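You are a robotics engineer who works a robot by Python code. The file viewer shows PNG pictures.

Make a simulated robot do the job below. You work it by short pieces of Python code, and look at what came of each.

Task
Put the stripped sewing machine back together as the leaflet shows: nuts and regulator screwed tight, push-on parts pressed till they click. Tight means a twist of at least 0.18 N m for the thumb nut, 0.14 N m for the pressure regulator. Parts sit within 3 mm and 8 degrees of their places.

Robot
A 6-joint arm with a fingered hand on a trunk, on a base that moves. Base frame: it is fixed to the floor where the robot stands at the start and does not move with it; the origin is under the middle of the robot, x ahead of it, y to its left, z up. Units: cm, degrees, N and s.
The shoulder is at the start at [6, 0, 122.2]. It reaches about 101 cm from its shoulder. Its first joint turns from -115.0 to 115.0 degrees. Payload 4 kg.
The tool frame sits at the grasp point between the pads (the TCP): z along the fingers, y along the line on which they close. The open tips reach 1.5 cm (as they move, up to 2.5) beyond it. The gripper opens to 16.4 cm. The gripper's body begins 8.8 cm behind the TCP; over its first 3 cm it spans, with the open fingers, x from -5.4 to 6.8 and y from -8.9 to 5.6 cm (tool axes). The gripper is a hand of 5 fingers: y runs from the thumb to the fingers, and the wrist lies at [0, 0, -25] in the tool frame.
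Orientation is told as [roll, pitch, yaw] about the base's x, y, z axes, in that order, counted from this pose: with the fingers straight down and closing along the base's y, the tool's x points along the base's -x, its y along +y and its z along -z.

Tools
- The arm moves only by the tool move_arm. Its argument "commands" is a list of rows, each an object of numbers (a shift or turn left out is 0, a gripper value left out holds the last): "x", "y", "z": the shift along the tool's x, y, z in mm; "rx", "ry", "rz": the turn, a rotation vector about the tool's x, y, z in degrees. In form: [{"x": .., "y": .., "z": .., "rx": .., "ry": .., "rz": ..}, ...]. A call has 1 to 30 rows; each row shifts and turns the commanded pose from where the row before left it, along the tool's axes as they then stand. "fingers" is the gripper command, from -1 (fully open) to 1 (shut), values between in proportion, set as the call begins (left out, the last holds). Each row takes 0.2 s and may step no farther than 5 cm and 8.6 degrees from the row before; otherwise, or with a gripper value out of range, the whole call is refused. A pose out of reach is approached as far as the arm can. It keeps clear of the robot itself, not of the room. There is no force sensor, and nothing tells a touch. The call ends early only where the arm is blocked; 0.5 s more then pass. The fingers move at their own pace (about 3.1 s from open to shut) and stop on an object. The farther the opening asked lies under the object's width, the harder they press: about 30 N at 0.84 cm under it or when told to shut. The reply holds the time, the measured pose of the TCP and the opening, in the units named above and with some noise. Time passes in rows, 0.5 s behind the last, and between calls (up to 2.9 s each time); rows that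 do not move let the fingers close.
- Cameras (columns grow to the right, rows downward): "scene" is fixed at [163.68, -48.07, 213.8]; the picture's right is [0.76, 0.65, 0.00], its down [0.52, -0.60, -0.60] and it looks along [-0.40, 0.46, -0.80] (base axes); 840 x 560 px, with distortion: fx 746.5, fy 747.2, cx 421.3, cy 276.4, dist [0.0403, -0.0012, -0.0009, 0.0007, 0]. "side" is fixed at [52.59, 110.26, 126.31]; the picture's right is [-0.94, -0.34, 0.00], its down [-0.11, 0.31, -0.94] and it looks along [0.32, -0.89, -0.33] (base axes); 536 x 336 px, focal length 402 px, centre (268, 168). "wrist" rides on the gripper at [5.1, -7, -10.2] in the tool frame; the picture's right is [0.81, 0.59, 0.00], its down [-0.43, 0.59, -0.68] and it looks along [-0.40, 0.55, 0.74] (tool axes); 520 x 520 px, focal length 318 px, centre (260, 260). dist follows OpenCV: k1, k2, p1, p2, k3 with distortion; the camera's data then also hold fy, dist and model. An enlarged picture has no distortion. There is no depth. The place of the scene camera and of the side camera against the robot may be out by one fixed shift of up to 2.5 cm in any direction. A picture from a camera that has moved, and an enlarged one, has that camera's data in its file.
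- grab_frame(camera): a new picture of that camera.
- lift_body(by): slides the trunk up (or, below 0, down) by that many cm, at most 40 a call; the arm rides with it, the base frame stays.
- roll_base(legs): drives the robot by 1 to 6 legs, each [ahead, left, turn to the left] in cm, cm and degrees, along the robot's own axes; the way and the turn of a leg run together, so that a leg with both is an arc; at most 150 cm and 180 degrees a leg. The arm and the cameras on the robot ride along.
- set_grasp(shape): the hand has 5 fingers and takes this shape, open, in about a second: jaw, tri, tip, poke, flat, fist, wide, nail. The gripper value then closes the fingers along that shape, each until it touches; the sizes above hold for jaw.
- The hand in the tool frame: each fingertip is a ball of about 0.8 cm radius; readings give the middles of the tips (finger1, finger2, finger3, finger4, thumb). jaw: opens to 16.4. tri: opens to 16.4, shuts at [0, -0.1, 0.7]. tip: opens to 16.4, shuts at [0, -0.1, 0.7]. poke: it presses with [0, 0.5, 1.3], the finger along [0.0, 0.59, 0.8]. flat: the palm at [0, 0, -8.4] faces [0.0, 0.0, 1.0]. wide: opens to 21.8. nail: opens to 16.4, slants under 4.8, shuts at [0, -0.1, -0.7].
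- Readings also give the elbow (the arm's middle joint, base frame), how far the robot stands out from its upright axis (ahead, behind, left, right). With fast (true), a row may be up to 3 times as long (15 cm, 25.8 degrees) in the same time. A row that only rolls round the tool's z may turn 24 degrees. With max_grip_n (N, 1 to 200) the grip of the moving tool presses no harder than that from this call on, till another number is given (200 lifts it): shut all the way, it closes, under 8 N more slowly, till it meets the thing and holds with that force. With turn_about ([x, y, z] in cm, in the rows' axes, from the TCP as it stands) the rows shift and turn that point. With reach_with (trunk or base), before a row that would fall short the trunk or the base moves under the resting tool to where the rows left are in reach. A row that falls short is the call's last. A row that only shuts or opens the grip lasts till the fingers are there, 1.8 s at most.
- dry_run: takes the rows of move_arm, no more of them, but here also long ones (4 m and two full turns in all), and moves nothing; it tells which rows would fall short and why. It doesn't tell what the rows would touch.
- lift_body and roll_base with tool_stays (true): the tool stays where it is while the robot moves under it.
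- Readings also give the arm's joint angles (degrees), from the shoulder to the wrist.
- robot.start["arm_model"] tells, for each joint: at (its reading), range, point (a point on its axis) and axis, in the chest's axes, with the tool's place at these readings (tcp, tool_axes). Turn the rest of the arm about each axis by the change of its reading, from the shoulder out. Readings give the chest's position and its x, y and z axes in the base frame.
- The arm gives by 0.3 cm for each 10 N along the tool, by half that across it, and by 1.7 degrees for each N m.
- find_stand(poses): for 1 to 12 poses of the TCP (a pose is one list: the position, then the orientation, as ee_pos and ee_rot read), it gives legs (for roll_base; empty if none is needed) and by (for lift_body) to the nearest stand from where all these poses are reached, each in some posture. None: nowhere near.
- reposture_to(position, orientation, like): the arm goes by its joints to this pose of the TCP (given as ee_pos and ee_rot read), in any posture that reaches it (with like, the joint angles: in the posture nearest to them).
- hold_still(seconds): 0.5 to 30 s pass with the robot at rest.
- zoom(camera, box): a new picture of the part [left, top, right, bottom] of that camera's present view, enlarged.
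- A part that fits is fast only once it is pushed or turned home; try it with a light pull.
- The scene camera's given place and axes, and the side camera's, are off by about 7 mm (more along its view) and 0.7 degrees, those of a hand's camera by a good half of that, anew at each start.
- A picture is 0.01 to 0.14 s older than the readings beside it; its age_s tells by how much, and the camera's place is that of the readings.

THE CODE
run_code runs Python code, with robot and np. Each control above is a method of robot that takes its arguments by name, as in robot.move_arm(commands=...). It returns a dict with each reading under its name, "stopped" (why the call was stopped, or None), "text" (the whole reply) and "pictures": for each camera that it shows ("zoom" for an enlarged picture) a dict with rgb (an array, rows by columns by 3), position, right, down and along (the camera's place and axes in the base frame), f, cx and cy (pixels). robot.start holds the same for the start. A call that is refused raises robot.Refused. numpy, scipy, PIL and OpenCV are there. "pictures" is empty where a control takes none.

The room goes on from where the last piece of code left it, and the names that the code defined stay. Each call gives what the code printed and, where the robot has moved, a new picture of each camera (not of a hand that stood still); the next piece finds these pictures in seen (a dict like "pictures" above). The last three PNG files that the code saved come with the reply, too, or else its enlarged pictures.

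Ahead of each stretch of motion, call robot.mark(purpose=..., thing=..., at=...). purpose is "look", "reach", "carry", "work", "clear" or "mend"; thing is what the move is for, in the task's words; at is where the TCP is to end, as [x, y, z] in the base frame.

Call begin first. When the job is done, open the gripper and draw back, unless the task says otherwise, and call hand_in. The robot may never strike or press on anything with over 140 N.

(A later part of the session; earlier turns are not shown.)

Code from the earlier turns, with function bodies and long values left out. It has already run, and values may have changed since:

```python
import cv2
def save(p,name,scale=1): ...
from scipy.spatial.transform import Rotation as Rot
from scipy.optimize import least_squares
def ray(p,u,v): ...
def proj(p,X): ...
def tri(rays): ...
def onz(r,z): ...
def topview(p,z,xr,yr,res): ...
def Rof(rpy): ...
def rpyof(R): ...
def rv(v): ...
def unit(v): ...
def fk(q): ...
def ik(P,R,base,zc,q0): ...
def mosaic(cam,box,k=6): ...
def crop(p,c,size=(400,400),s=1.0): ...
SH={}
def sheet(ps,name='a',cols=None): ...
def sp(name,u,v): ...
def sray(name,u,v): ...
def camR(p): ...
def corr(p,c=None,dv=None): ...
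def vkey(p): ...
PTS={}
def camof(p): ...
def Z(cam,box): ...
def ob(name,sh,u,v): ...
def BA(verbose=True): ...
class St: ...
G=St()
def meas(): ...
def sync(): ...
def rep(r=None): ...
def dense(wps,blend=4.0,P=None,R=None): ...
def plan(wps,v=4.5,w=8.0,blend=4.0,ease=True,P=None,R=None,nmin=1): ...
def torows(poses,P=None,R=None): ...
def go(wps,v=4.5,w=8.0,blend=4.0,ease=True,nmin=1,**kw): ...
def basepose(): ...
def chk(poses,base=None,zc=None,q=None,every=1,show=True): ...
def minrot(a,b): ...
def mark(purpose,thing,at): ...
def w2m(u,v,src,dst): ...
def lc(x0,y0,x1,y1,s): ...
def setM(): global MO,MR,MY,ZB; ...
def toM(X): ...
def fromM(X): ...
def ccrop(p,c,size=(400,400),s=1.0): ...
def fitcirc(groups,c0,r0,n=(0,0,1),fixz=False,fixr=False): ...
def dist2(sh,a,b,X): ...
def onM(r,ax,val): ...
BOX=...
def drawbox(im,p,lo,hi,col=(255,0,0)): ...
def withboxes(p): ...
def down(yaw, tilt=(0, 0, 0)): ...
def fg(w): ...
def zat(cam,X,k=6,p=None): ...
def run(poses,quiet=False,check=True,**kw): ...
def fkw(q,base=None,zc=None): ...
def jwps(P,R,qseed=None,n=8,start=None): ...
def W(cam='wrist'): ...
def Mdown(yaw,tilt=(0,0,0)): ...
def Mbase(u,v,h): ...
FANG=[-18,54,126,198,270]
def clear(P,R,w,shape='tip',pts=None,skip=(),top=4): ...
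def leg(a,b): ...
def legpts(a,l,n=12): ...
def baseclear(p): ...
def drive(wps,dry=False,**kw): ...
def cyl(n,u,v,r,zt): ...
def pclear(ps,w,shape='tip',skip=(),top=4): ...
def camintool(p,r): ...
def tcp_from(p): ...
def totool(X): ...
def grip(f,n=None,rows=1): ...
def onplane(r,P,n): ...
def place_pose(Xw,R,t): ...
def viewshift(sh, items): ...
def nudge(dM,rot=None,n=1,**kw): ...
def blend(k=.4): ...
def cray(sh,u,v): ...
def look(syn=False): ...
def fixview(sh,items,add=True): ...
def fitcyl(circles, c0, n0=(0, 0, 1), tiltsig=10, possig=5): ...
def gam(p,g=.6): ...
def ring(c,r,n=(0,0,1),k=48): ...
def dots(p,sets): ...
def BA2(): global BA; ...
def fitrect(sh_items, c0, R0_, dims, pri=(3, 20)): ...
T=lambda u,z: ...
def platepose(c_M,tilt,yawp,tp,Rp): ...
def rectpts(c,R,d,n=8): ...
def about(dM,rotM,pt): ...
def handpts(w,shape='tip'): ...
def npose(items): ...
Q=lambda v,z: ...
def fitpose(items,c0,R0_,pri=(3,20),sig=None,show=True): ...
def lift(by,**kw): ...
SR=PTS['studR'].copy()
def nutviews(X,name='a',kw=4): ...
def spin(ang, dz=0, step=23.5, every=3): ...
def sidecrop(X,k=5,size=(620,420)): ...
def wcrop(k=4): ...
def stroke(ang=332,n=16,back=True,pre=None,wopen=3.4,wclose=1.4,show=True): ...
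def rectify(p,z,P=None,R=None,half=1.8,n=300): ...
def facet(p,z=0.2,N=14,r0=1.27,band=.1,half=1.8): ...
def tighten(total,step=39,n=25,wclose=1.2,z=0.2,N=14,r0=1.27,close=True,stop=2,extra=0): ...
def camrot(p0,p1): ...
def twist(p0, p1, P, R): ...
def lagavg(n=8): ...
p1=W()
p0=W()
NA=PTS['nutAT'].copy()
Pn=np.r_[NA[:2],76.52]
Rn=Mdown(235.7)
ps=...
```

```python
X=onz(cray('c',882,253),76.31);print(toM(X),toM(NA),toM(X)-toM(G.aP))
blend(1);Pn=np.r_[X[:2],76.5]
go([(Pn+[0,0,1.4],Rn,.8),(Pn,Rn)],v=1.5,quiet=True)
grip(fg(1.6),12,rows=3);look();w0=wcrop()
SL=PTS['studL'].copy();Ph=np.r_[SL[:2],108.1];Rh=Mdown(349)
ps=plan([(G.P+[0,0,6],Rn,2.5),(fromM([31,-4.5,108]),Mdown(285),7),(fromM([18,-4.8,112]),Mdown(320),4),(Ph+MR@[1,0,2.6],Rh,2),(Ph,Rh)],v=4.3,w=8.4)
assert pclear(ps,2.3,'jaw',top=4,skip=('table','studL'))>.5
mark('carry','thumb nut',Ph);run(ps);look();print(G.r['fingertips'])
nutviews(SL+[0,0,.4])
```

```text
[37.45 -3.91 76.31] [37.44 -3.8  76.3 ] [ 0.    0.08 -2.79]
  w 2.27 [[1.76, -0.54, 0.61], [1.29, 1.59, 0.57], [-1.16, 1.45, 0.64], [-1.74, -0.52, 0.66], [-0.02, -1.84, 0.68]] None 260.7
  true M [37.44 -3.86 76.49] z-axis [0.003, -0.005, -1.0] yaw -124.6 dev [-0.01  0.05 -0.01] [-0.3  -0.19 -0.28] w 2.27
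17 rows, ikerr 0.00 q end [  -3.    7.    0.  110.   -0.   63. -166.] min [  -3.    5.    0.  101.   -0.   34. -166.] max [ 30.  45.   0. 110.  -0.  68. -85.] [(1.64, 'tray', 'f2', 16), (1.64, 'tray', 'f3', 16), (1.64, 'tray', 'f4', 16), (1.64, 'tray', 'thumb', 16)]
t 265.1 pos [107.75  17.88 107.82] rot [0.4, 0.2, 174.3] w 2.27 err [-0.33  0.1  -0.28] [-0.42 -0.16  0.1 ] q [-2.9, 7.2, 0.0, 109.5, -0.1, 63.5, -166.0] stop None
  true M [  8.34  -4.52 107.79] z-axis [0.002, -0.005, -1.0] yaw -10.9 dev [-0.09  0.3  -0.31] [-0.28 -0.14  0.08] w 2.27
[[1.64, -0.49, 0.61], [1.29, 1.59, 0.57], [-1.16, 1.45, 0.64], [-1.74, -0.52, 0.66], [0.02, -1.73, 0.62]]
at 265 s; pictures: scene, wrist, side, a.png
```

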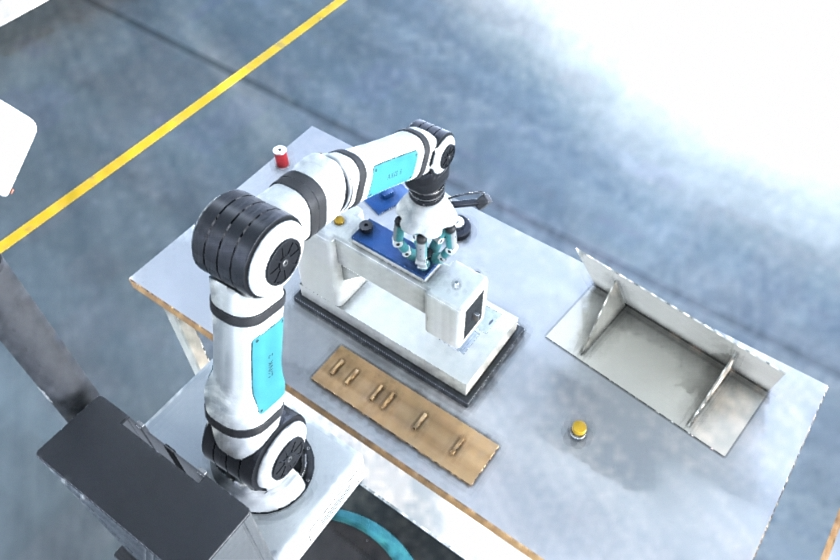

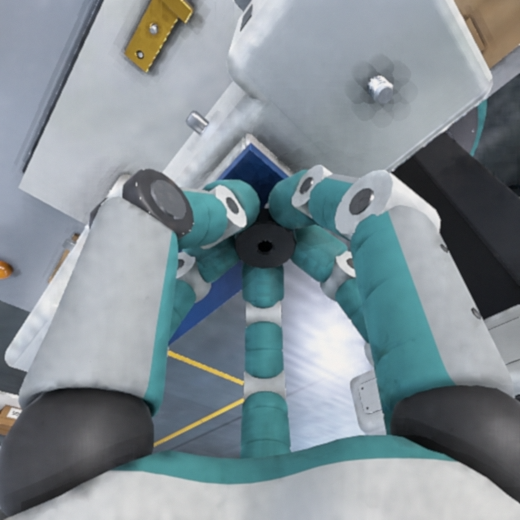

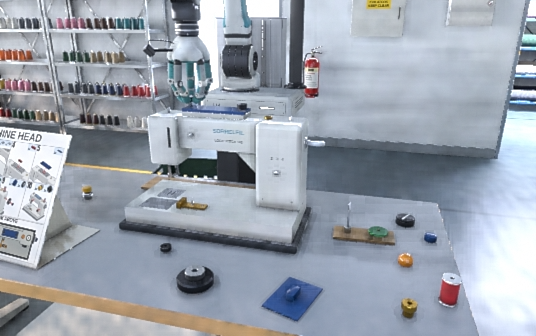

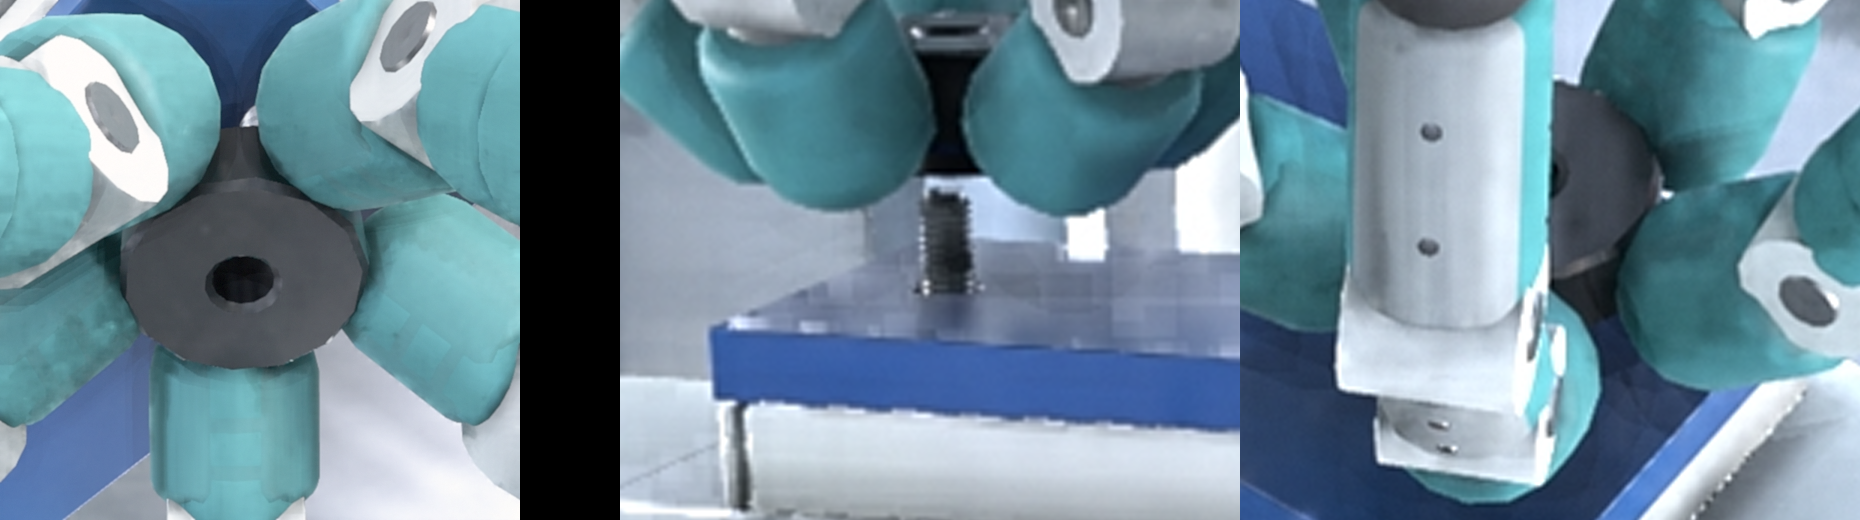

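```python
X,e=tri([cray('a',950,32),cray('a',1532,172)]);print('nut side+scene',toM(X),e,'stud side',onM(cray('a',945,190),1,-4.8))
sheet([zat('wrist',PTS['studReg'],5,G.w),zat('wrist',fromM([9.95,-2,104.78]),4,G.w)],'b')
print('wrist',toM(onz(cray('a',240,283),X[2])))
```

```text
nut side+scene [  8.19  -4.63 107.66] [0.01 0.01] stud side [  8.46  -4.8  105.9 ]
wrist [  8.28  -4.65 107.66]
at 265 s; pictures: b.png
```

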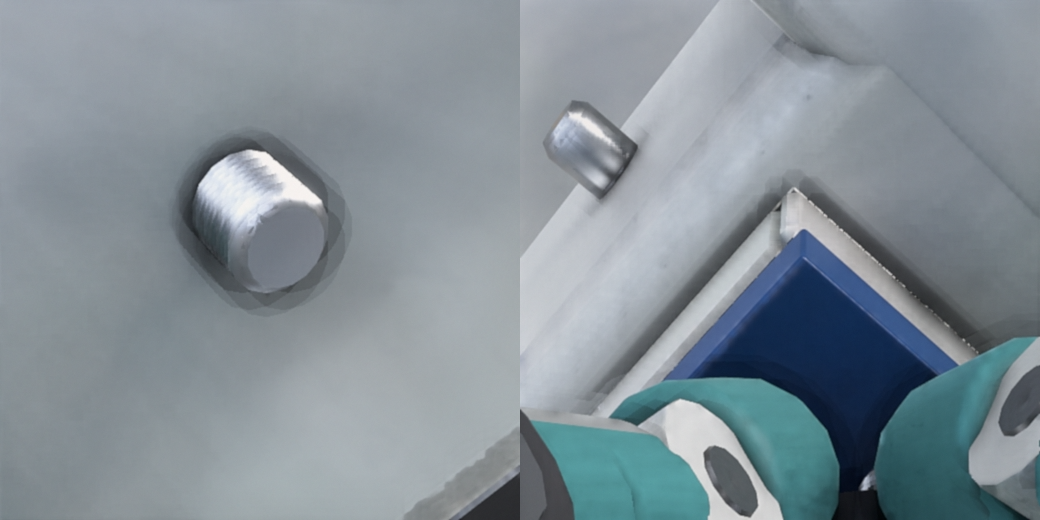

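```python
G.zTens2=SH['b'][0][1]
fixview('b',[('studReg',(287,246))],add=False);print('wrist',toM(onz(cray('a',240,283),X[2])),'corner',toM(onz(cray('b',803,258),104.78)))
mark('work','thumb nut',SL+[0,0,.6])
P1,R1=G.P+MR@[.2,-.15,0],G.R
run([(P1+[0,0,-d],R1) for d in(0,.1,.35,.65,.9,1.03)],quiet=True);look();print(G.r['fingertips'])
nutviews(SL+[0,0,-.2])
```

```text
view shift M [-0.21  0.05 -0.04] res 0.01
  tcp [  8.14  -4.47 107.76] dev [-0.3   0.35 -0.34]
wrist [  8.1   -4.58 107.66] corner [  9.94  -2.1  104.78]
  true M [  8.53  -4.76 106.8 ] z-axis [0.005, -0.005, -1.0] yaw -10.9 dev [-0.1   0.21 -0.27] [-0.3  -0.28  0.14] w 2.28
[[1.74, -0.65, 0.58], [1.14, 1.58, 0.6], [-1.17, 1.59, 0.57], [-1.74, -0.52, 0.66], [0.06, -1.86, 0.59]]
at 267 s; pictures: scene, wrist, side, a.png
```

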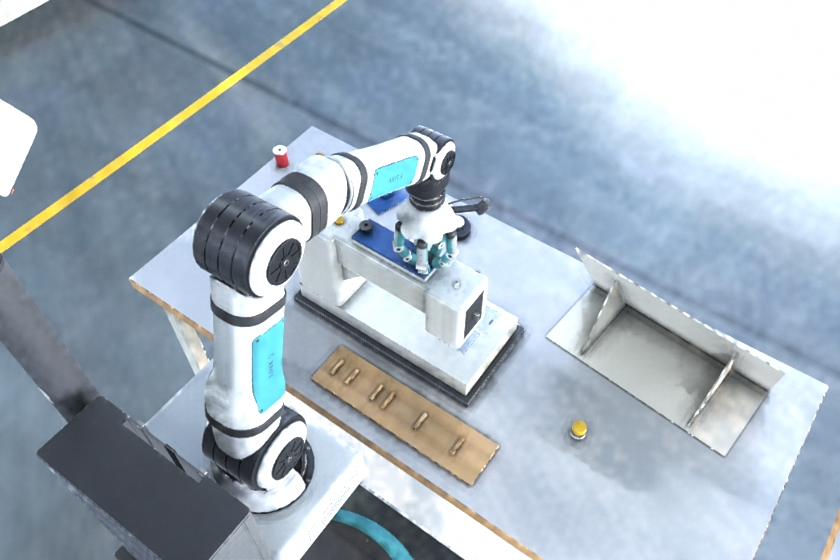

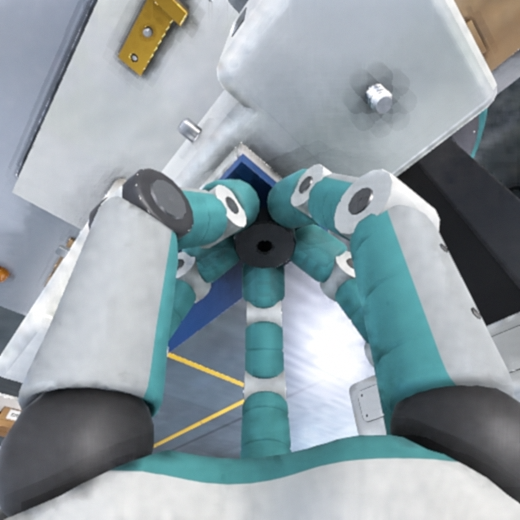

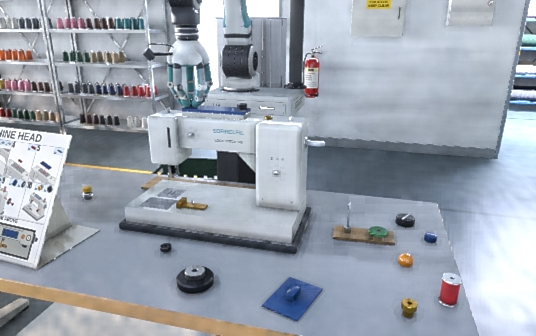

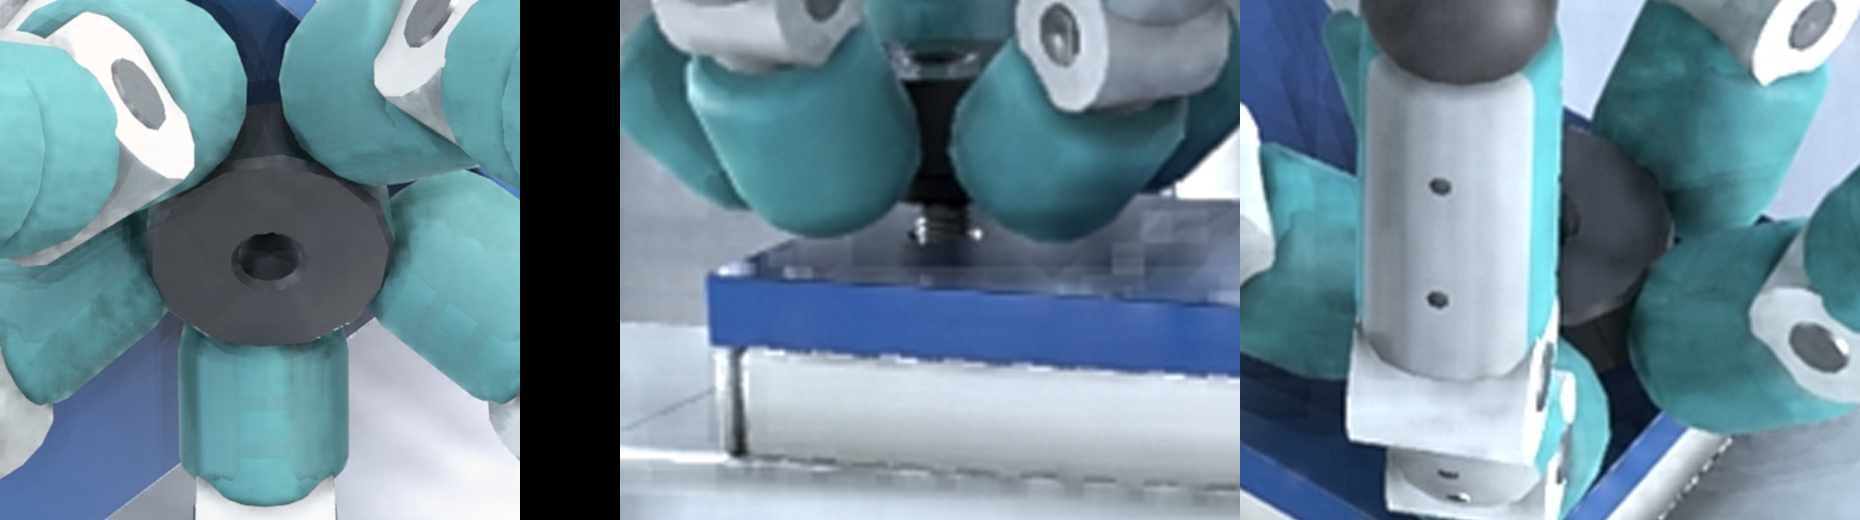

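```python
nudge([0,0,-.12],fingers=fg(1.4),max_grip_n=16)
run(spin(332,.1,every=6),quiet=True);look();print(G.r['fingertips'],G.r['joint angles'])
run([(G.P,G.R)]+spin(-332),quiet=True,fingers=fg(3.4));look()
w2=wcrop();o=facet(w2,z=0.0);print(o[:3]);sheet([w2,sidecrop(SL+[0,0,-.2])],'a')
```

```text
true M [  8.43  -4.69 106.72] z-axis [0.003, -0.0, -1.0] yaw 16.8 dev [-0.2   0.29 -0.13] [-0.03 -0.19 -0.18] w 2.29
[[1.74, -0.65, 0.58], [1.14, 1.58, 0.6], [-1.08, 1.42, 0.65], [-1.74, -0.61, 0.65], [0.05, -1.58, 0.56]] [-2.6, 7.4, 0.0, 110.9, -0.1, 61.7, 166.0]
  true M [  8.54  -4.73 106.7 ] z-axis [0.004, -0.003, -1.0] yaw -10.8 dev [-0.1   0.24 -0.15] [-0.18 -0.25  0.21] w 3.45
(np.float64(0.4), np.float64(0.28), array([-0.02,  0.06,  1.24]))
at 276 s; pictures: scene, wrist, side, a.png
```

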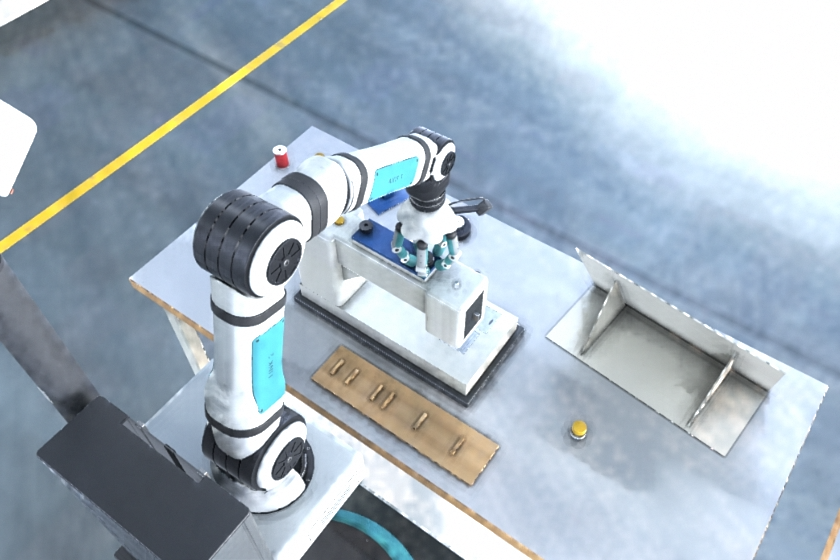

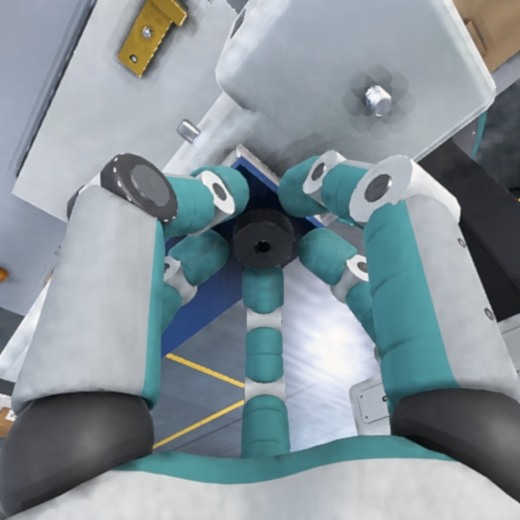

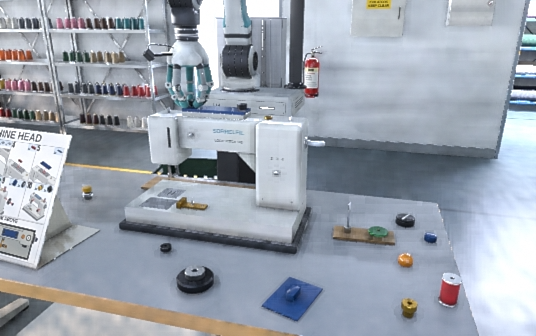

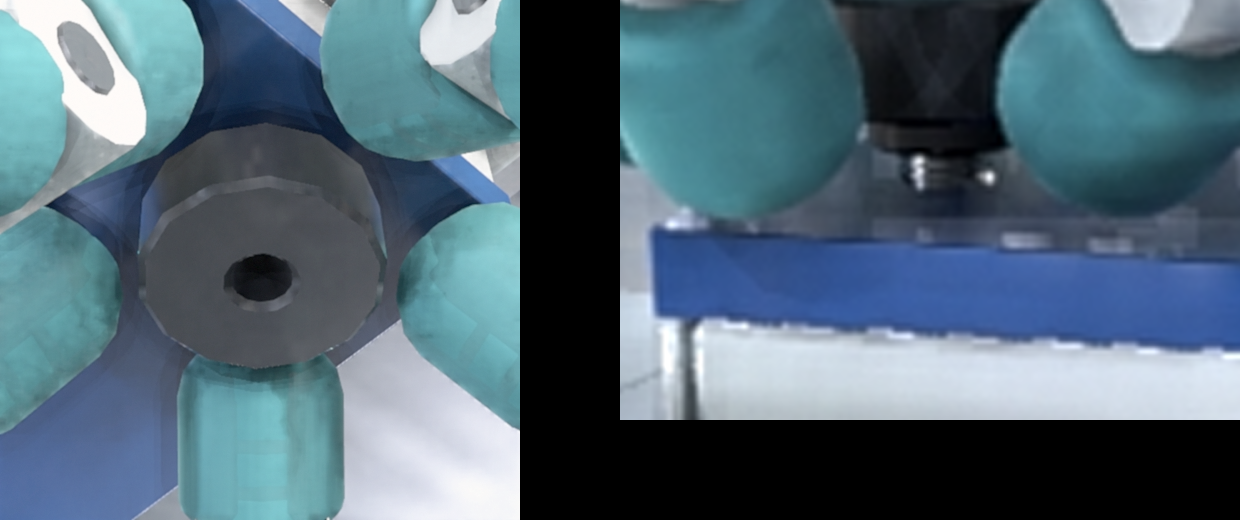

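```python
stroke(pre=[0,0,-.07]);w1=stroke();w2=wcrop();sheet([w1,w2,sidecrop(SL+[0,0,-.2])],'a')
```

```text
true M [  8.49  -4.71 106.44] z-axis [0.001, -0.005, -1.0] yaw 16.8 dev [-0.14  0.26 -0.34] [-0.27 -0.08 -0.19] w 2.3
  tips turned [ 1.1 -0.6 -0.2 -3.9  0. ] r [1.88 1.92 1.91 1.82 1.71] z [0.71 0.76 0.58 0.62 0.69] q7 166.0 280.4
  true M [  8.5   -4.68 106.74] z-axis [0.007, -0.001, -1.0] yaw -10.6 dev [-0.13  0.29 -0.04] [-0.07 -0.43  0.4 ] w 3.4
  true M [  8.45  -4.71 106.45] z-axis [0.006, -0.006, -1.0] yaw 16.9 dev [-0.18  0.26 -0.33] [-0.32 -0.32 -0.12] w 2.32
  tips turned [2.1 0.  0.  3.4 0. ] r [1.77 1.81 1.91 1.73 1.86] z [0.57 0.67 0.57 0.66 0.61] q7 166.1 289.6
  true M [  8.35  -4.58 106.48] z-axis [0.004, 0.002, -1.0] yaw -10.7 dev [-0.28  0.39 -0.3 ] [ 0.09 -0.21  0.31] w 3.47
at 294 s; pictures: scene, wrist, side, a.png
```

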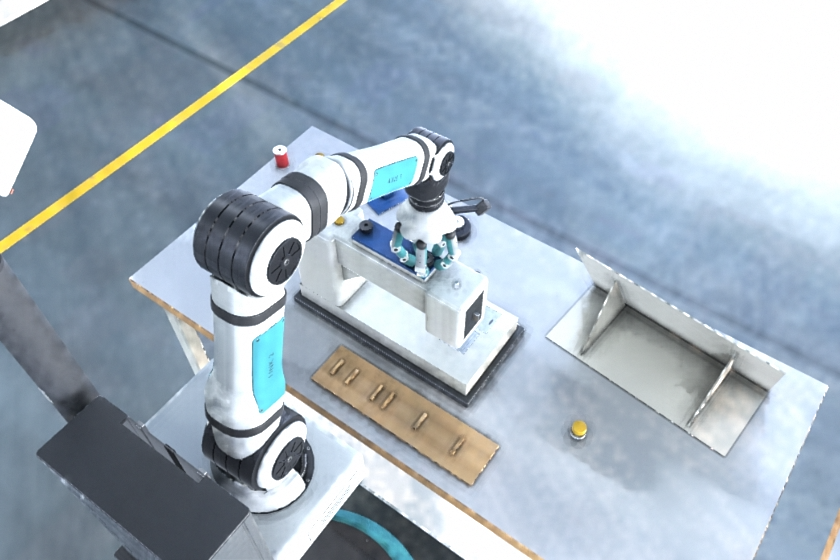

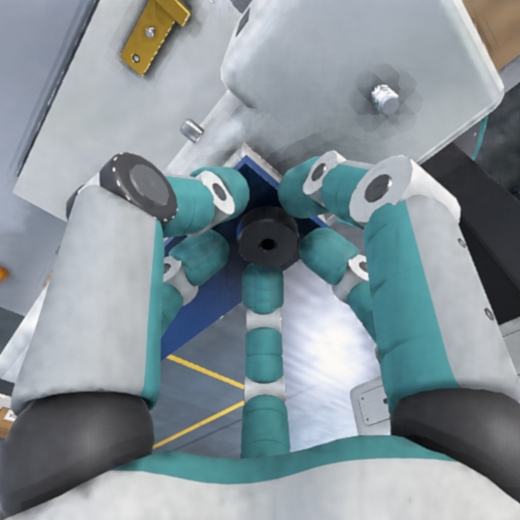

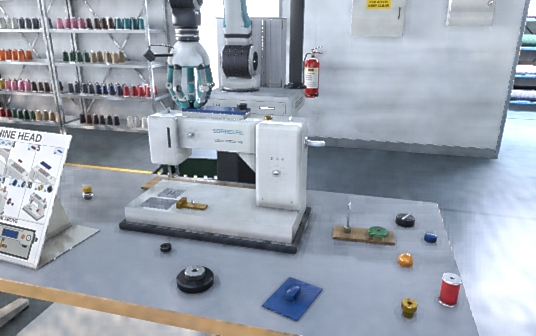

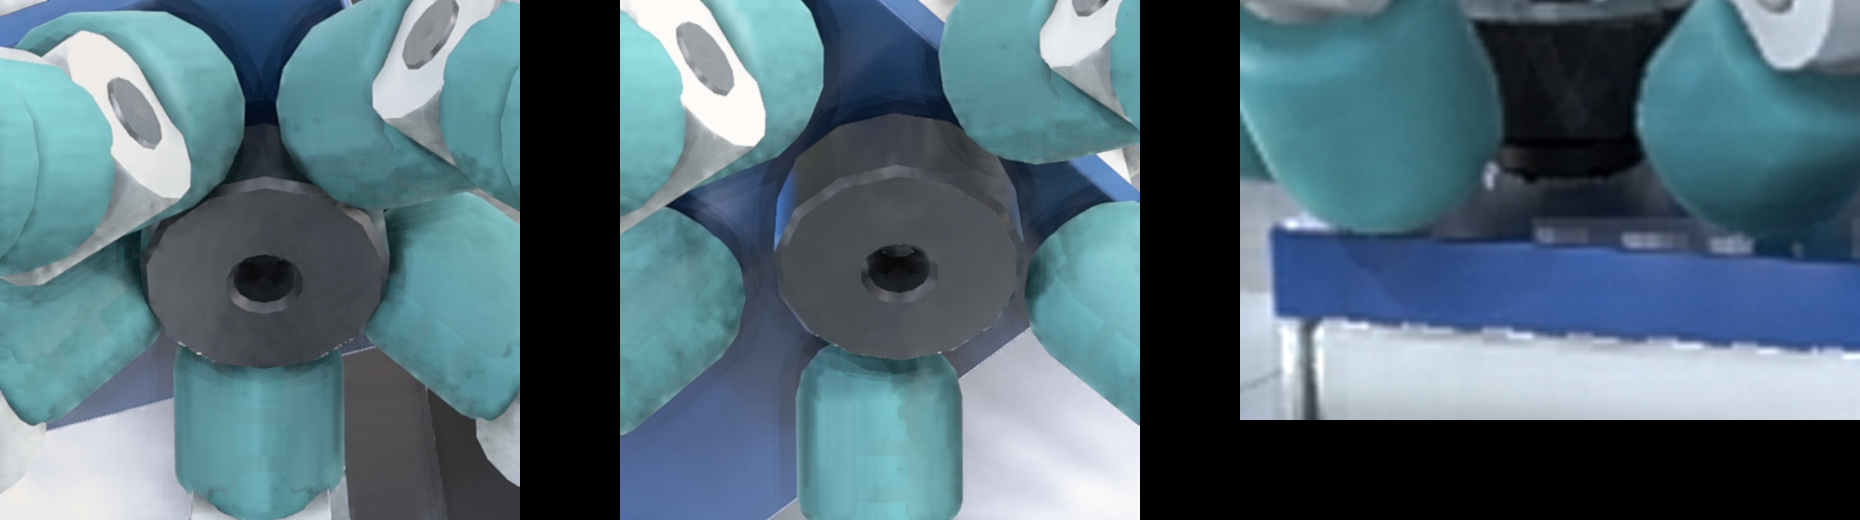

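```python
def tipdef():
    t=np.array(G.r['fingertips']);return ((np.degrees(np.arctan2(t[:,1],t[:,0]))-FANG+180)%360-180)[:4]
def screw(total,free=0,n=30,wclose=1.1,pre=None,z=.2,N=14,r0=1.27,big=47,small=14,dstop=-19,lstop=.5,pics=True):
    run([(G.P+(0 if pre is None else MR@np.array(pre)),G.R)]*2,quiet=True,fingers=fg(wclose),max_grip_n=n,check=False)
    done=0;ims=[];state='free';ph=None;d=tipdef();lag=-.5;d0=d.mean()
    while done<total-1:
        st=free if(done==0 and free) else (big if d.mean()-d0>-3.5 else small);st=min(st,total-done)
        run(spin(st),quiet=True);done+=st;G.w=W();G.aP,G.aR=tcp_from(G.w);G.s=np.zeros(3);d=tipdef()
        lag=np.degrees(Rot.from_matrix(G.aR.T@G.R).as_rotvec()[2]);t=np.array(G.r['fingertips'])
        if pics: o=facet(wcrop(),z,N,r0);ims.append(o[3])
        print(' ',done,'phase',o[:2] if pics else '','defl',d.round(0),'z',t[:,2],'lag %.2f'%lag)
        if (d.mean()<dstop) or (lag>lstop and d.mean()<-8) or d.max()-d.min()>28: state='tight';break
    if ims: sheet(ims[-10:],'c',5)
    return state,done
st,done=screw(332,free=190,pre=[.1,-.12,0]);print(st,done)
if st=='free':
    run([(G.P,G.R)]+spin(-done),quiet=True,fingers=fg(3.4));look();sheet([wcrop(),sidecrop(SL+[0,0,-.2])],'a')
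```

```text
190 phase (np.float64(19.8), np.float64(0.09)) defl [-2. -3.  2.  1.] z [0.48 0.38 0.42 0.51 0.54] lag -0.18
  237 phase (np.float64(21.9), np.float64(0.07)) defl [-2. -1.  2.  1.] z [0.48 0.47 0.42 0.51 0.54] lag -0.11
  284 phase (np.float64(19.2), np.float64(0.13)) defl [-2. -1.  2.  1.] z [0.48 0.47 0.42 0.51 0.54] lag -0.28
  331 phase (np.float64(18.5), np.float64(0.19)) defl [-2. -1.  2.  1.] z [0.48 0.47 0.42 0.51 0.54] lag -0.32
free 331
  true M [  8.69  -4.8  106.56] z-axis [0.004, -0.0, -1.0] yaw -10.8 dev [-0.04  0.3  -0.22] [-0.   -0.25  0.18] w 3.38
at 305 s; pictures: scene, wrist, side, c.png, a.png
```

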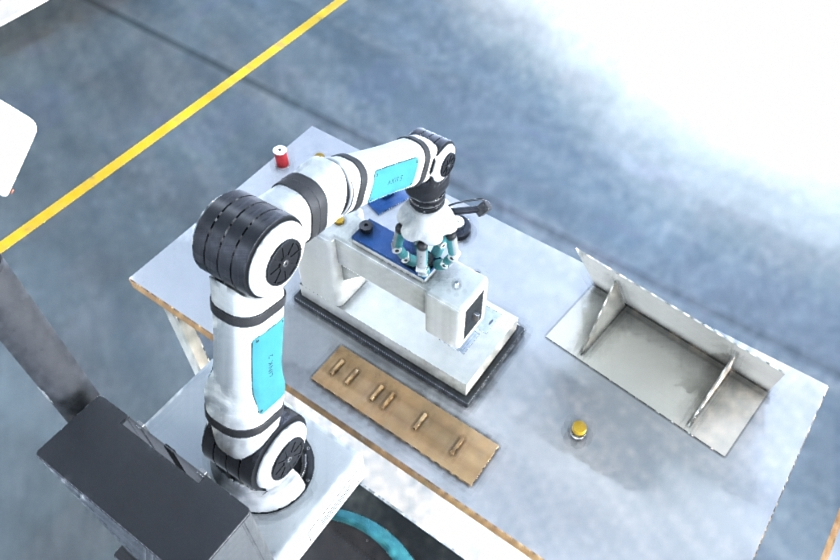

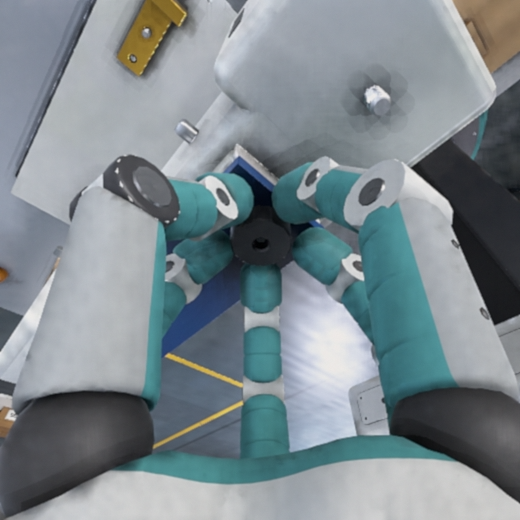

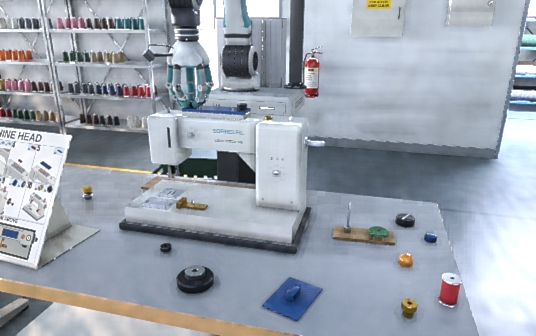

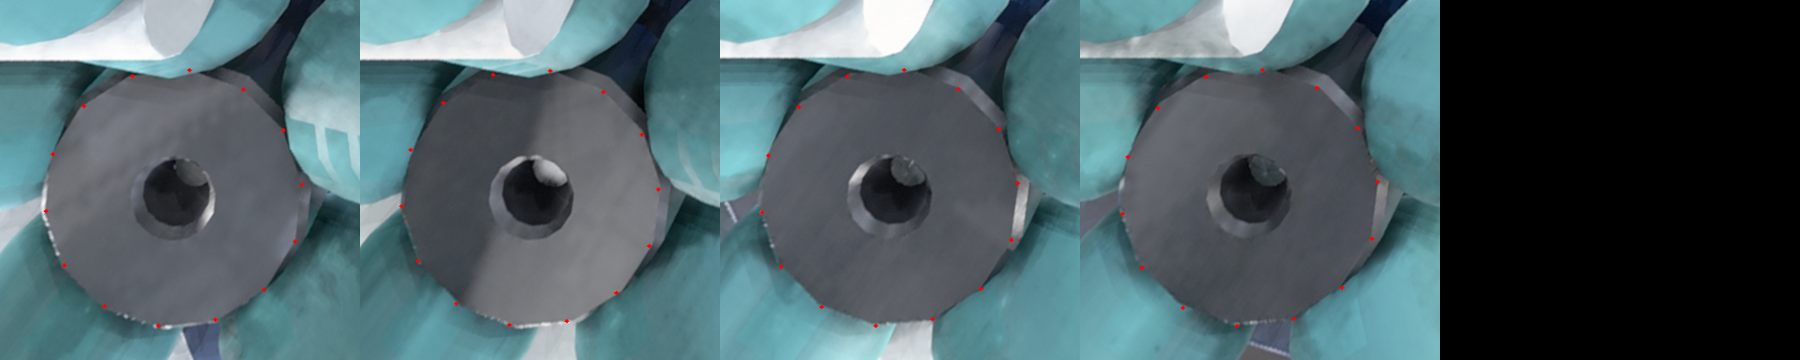

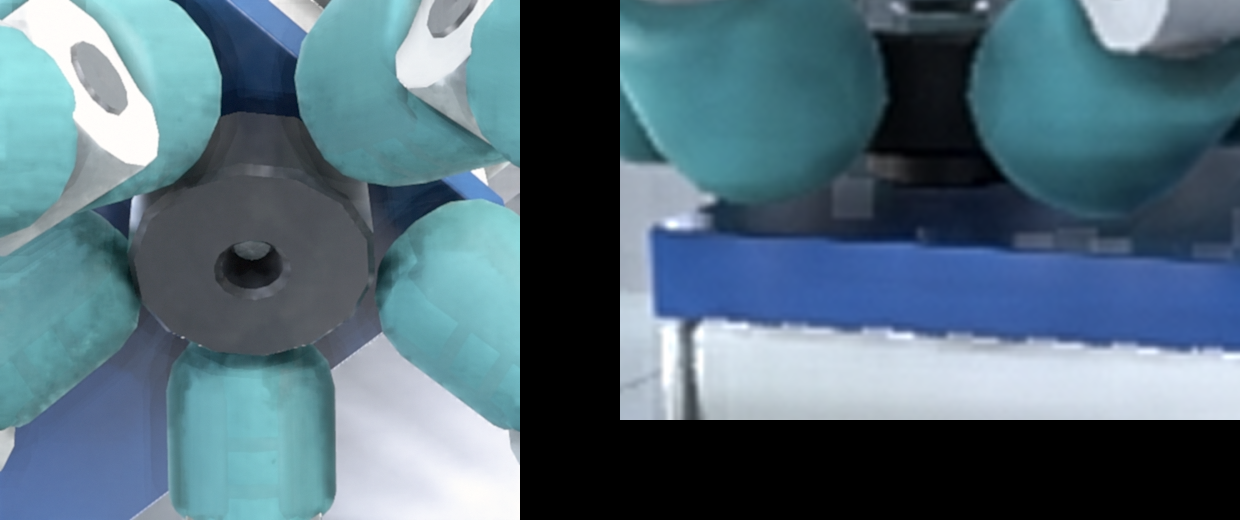

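```python
t=np.array(G.r['fingertips']);print(t,np.hypot(t[:,0],t[:,1]).round(2))
st,done=screw(332,free=0,pre=[-.05,.05,-.03]);print(st,done)
```

```text
[[ 2.06 -0.67  0.62]
 [ 1.31  1.91  0.39]
 [-1.37  1.69  0.5 ]
 [-1.99 -0.82  0.57]
 [ 0.   -2.2   0.57]] [2.17 2.32 2.18 2.15 2.2 ]
  47 phase (np.float64(17.7), np.float64(0.26)) defl [ 0. -3.  0. -0.] z [0.48 0.48 0.56 0.54 0.48] lag 0.15
  94 phase (np.float64(17.8), np.float64(0.06)) defl [ 0. -3.  0.  3.] z [0.48 0.48 0.56 0.59 0.48] lag 0.24
  141 phase (np.float64(22.9), np.float64(0.09)) defl [-1. -3.  0.  3.] z [0.65 0.48 0.56 0.59 0.48] lag 0.20
  188 phase (np.float64(6.9), np.float64(0.15)) defl [ -5. -10.  -8.  -4.] z [0.66 0.59 0.55 0.46 0.48] lag 0.06
  202 phase (np.float64(7.5), np.float64(0.21)) defl [ -2. -10.  -6.  -6.] z [0.62 0.59 0.47 0.64 0.48] lag 0.41
  216 phase (np.float64(6.3), np.float64(0.26)) defl [ 1. -2. -8. -6.] z [0.62 0.53 0.51 0.64 0.48] lag 0.28
  230 phase (np.float64(4.2), np.float64(0.13)) defl [  0.  -4. -12.  -8.] z [0.59 0.54 0.46 0.52 0.48] lag 0.74
  244 phase (np.float64(2.9), np.float64(0.19)) defl [  0.  -4. -11.  -4.] z [0.61 0.54 0.53 0.61 0.48] lag 0.84
  258 phase (np.float64(0.2), np.float64(0.13)) defl [ -3.  -3. -10.  37.] z [0.51 0.48 0.6  0.28 0.48] lag 0.89
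tight 258
at 314 s; pictures: scene, wrist, side, c.png
```

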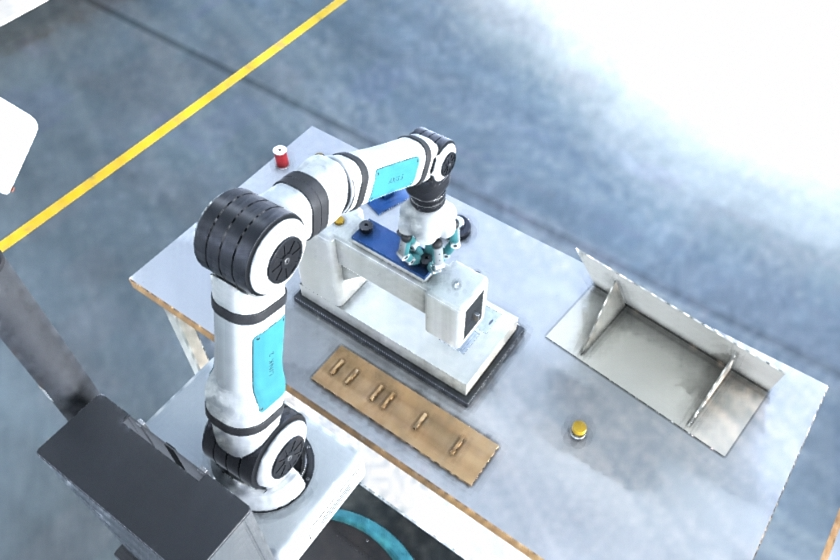

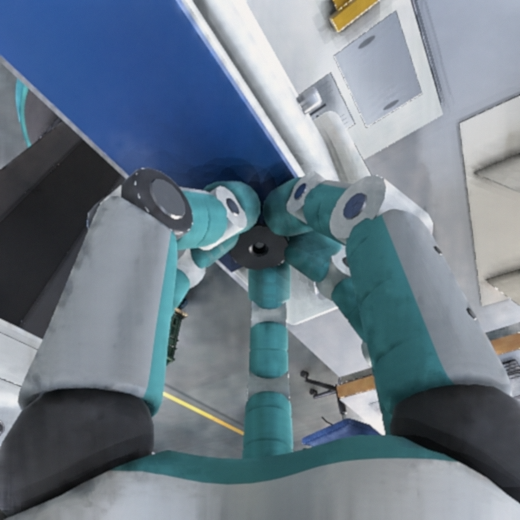

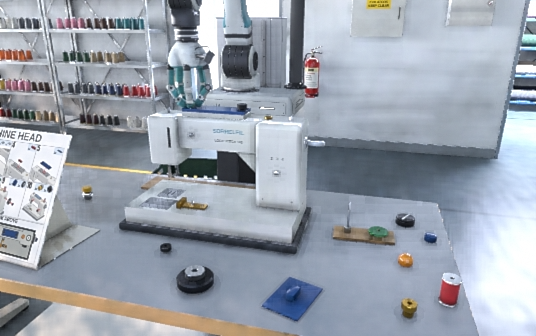

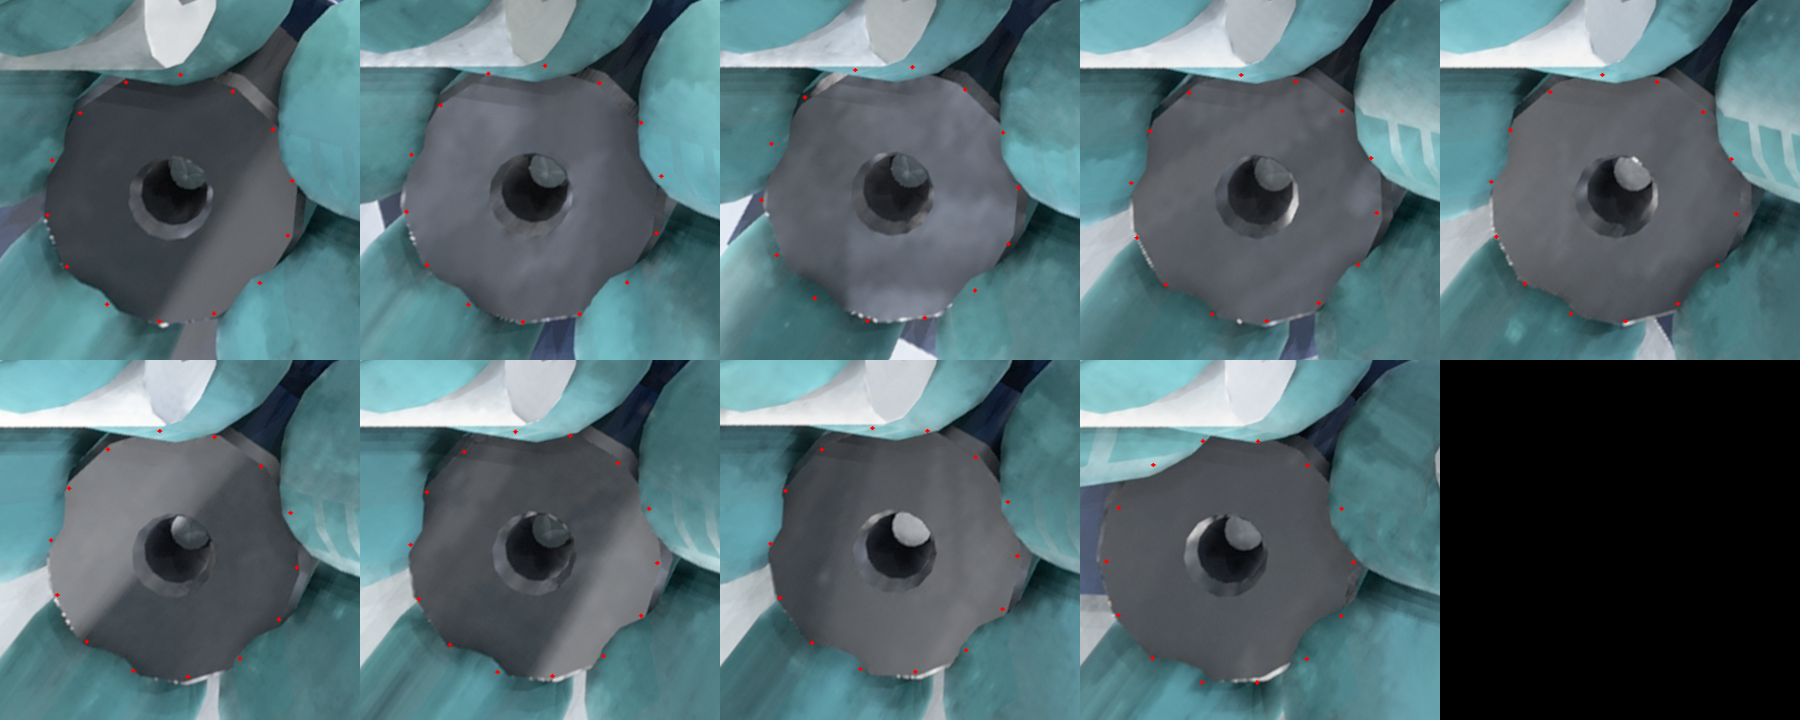

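```python
p0=W();print(lagavg(1))
mark('clear','thumb nut',G.P+[0,0,4])
grip(fg(4.6),rows=1);p1=W();print(lagavg(1),G.r['joint angles'])
twist(p0,p1,G.aP,G.aR);look();w=wcrop();print(facet(w)[:3]);sheet([w,sidecrop(SL+[0,0,-.2])],'a')
```

```text
(np.float64(0.89), np.float64(0.0))
  w 4.63 [[2.88, -0.9, 0.61], [1.81, 2.51, 0.66], [-1.76, 2.5, 0.66], [-2.85, -0.94, 0.61], [-0.04, -3.1, 0.75]] None 316.1
(np.float64(0.05), np.float64(0.0)) [-2.3, 7.3, 0.0, 111.1, 0.0, 61.7, 91.5]
  hand moved [-0.3   0.23 -0.33] turned [-0.13 -0.29  0.8 ] n 159 med res 0.39
  true M [  8.46  -4.9  106.63] z-axis [0.001, -0.006, -1.0] yaw 91.0 dev [-0.23  0.15 -0.12] [-0.34 -0.04  0.05] w 4.63
(np.float64(19.7), np.float64(0.35), array([ 0.14, -0.26,  1.29]))
at 316 s; pictures: scene, wrist, side, a.png
```

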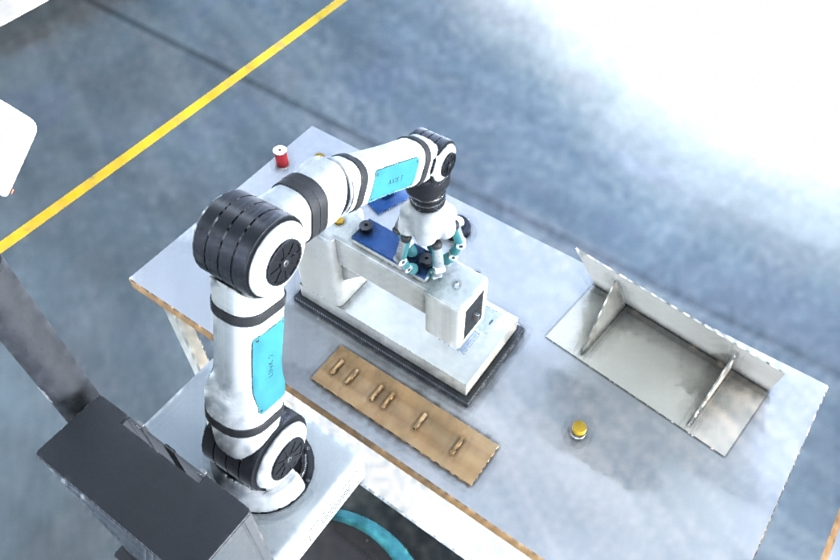

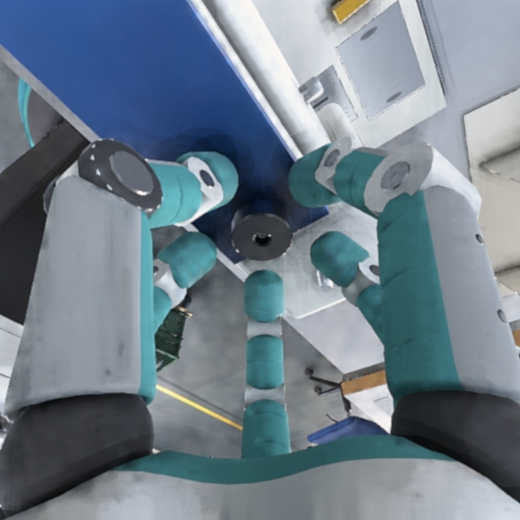

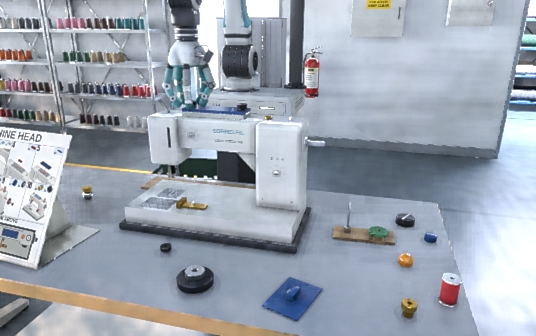

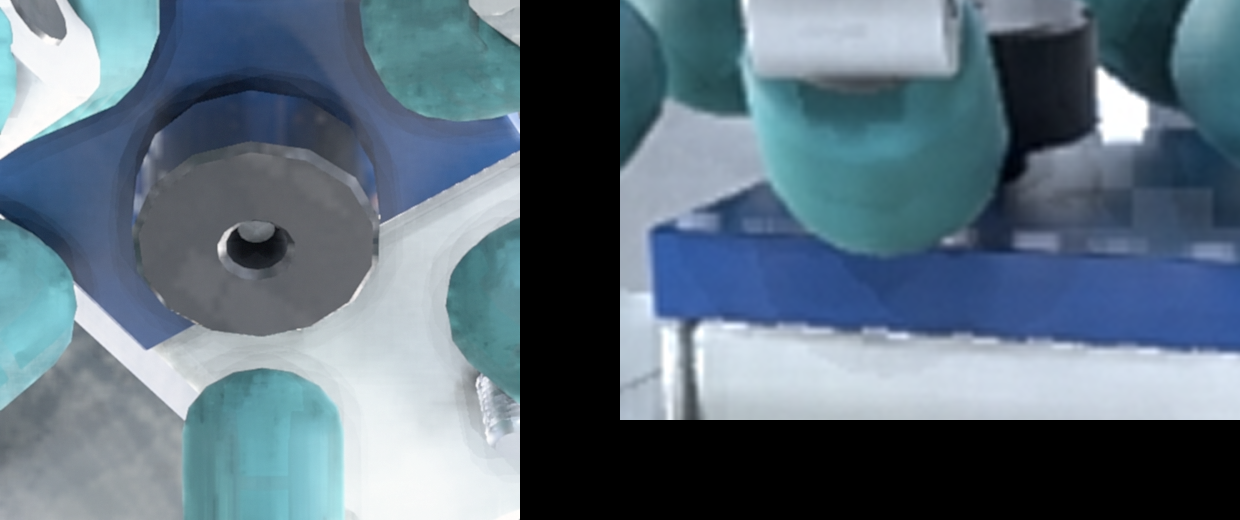

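```python
print([l for l in G.r['text'].split('\n')][:30])
sc=dict(robot.grab_frame(camera='scene')['pictures']['scene'],cam='scene')
print(proj(corr(sc),np.array([52.59,110.26,126.31])),proj(corr(sc),np.array([52.59,110.26,0])),toM([52.59,110.26,126.31]))
route=[Mbase(-55,-67,80),Mbase(-97,-25,15),Mbase(-97,32,-15),Mbase(-55,72,-75),Mbase(0,65,-90)]
drive(route,dry=True)
a=basepose()[0];pts=[]
for b in route:
    l=leg(a,b);pts+=list(legpts(a,l));a=b
ring_=[np.array([p[0]+31*np.cos(t),p[1]+31*np.sin(t),0]) for p in pts[::3] for t in np.linspace(0,6.28,30)]
sheet([dots(sc,[np.array(ring_)])],'c')
```

```text
['time: 316.1', 'ee_pos: [108.46, 17.83, 106.87]', 'ee_rot: [-0.1, -0.2, -83.7]', 'width: 4.63', 'shape: jaw', 'fingertips: [[2.88, -0.9, 0.61], [1.81, 2.51, 0.66], [-1.76, 2.5, 0.66], [-2.85, -0.94, 0.61], [-0.04, -3.1, 0.75]]', 'joint angles: [-2.3, 7.3, 0.0, 111.1, 0.0, 61.7, 91.5]', 'elbow: [113.55, -19.49, 147.91]', "joints allow a turn about the tool's z of: [80.0, -260.0]", 'trunk travel left (down, up): [-66.0, 33.0]', 'robot x, y, heading: [115.21, -33.47, 95.3]', 'stands out: [59.1, 33.0, 30.8, 30.8]', 'chest position: [115.01, -33.43, 113.12]', 'chest axes: [[-0.0941, 0.9956, -0.0011], [-0.9956, -0.0941, -0.0009], [-0.001, 0.001, 1.0]]']
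[ 499.21 -129.9 ] [471.9  218.36] [-38.45  92.31 126.31]
[-16.15, 64.63, -10.2] clear 3.6
[2.74, 62.65, -65.0] clear 7.2
[0.0, 57.66, -30.0] clear 11.2
[1.48, 60.72, -60.0] clear 5.4
[14.16, 53.77, -15.0] clear 4.7
at 316 s; pictures: c.png
```

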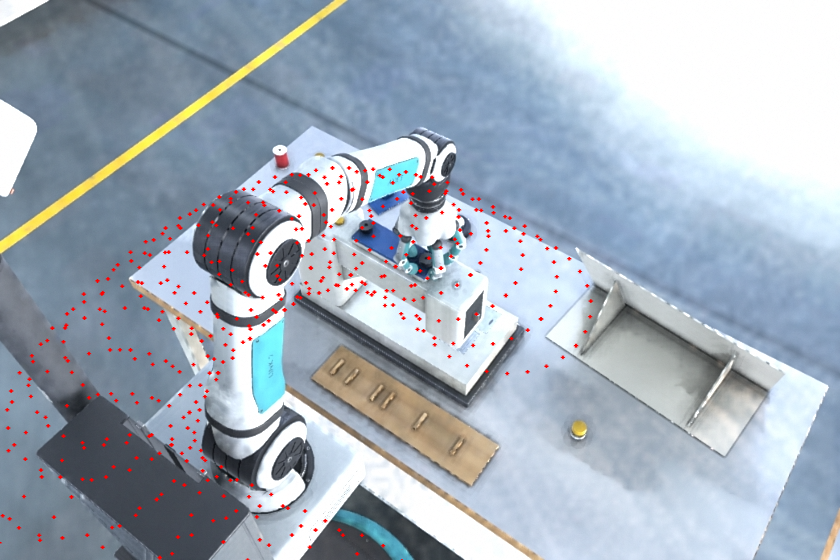

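```python
BOX['nut2']=([7.1,-6.1,104.7],[9.8,-3.5,106.4]);BOX.pop('studL')
ps=plan([(G.P+[0,0,4],G.R,2),(fromM([9,-9,116]),Mdown(130))],v=3.5,w=8.4)
pclear(ps,4.6,'jaw',top=3);run(ps)
route=[Mbase(-52,-68,90),Mbase(-97,-27,55),Mbase(-97,35,35),Mbase(-58,72,10),Mbase(-15,69,-15)]
mark('reach','thumb nut',fromM([6.4,17.7,76.5]))
drive(route)
```

```text
7 rows, ikerr 0.00 q end [ -2.  -4.   0. 110.  -0.  74.  52.] min [ -2.  -4.   0. 109.  -0.  64.  52.] max [ -2.   6.   0. 110.  -0.  74.  92.] [(1.21, 'nut2', 'f1', 0), (1.22, 'nut2', 'f2', 0), (1.3, 'nut2', 'thumb', 0)]
t 317.9 pos [108.9   13.95 115.91] rot [0.1, -0.2, -44.7] w 4.63 err [-0.13  0.28 -0.09] [-0.07 -0.21  0.1 ] q [-2.4, -3.0, 0.0, 109.3, -0.2, 73.8, 52.6] stop None
[-11.41, 62.71, -0.2] clear 3.7
[25.97, 56.11, -35.0] clear 3.3
[44.06, 44.06, -20.0] clear 11.2
[50.59, 19.41, -25.0] clear 2.7
[43.43, -1.13, -25.0] clear 8.6
base M [-80.38  51.96] 24.2 tcp M [-37.44  73.08 116.02] stopped in leg 4: the robot was blocked (the scanner: something stands in the base's way); the commanded pose is now the measured one 333.9
at 334 s; pictures: scene, wrist, side
```

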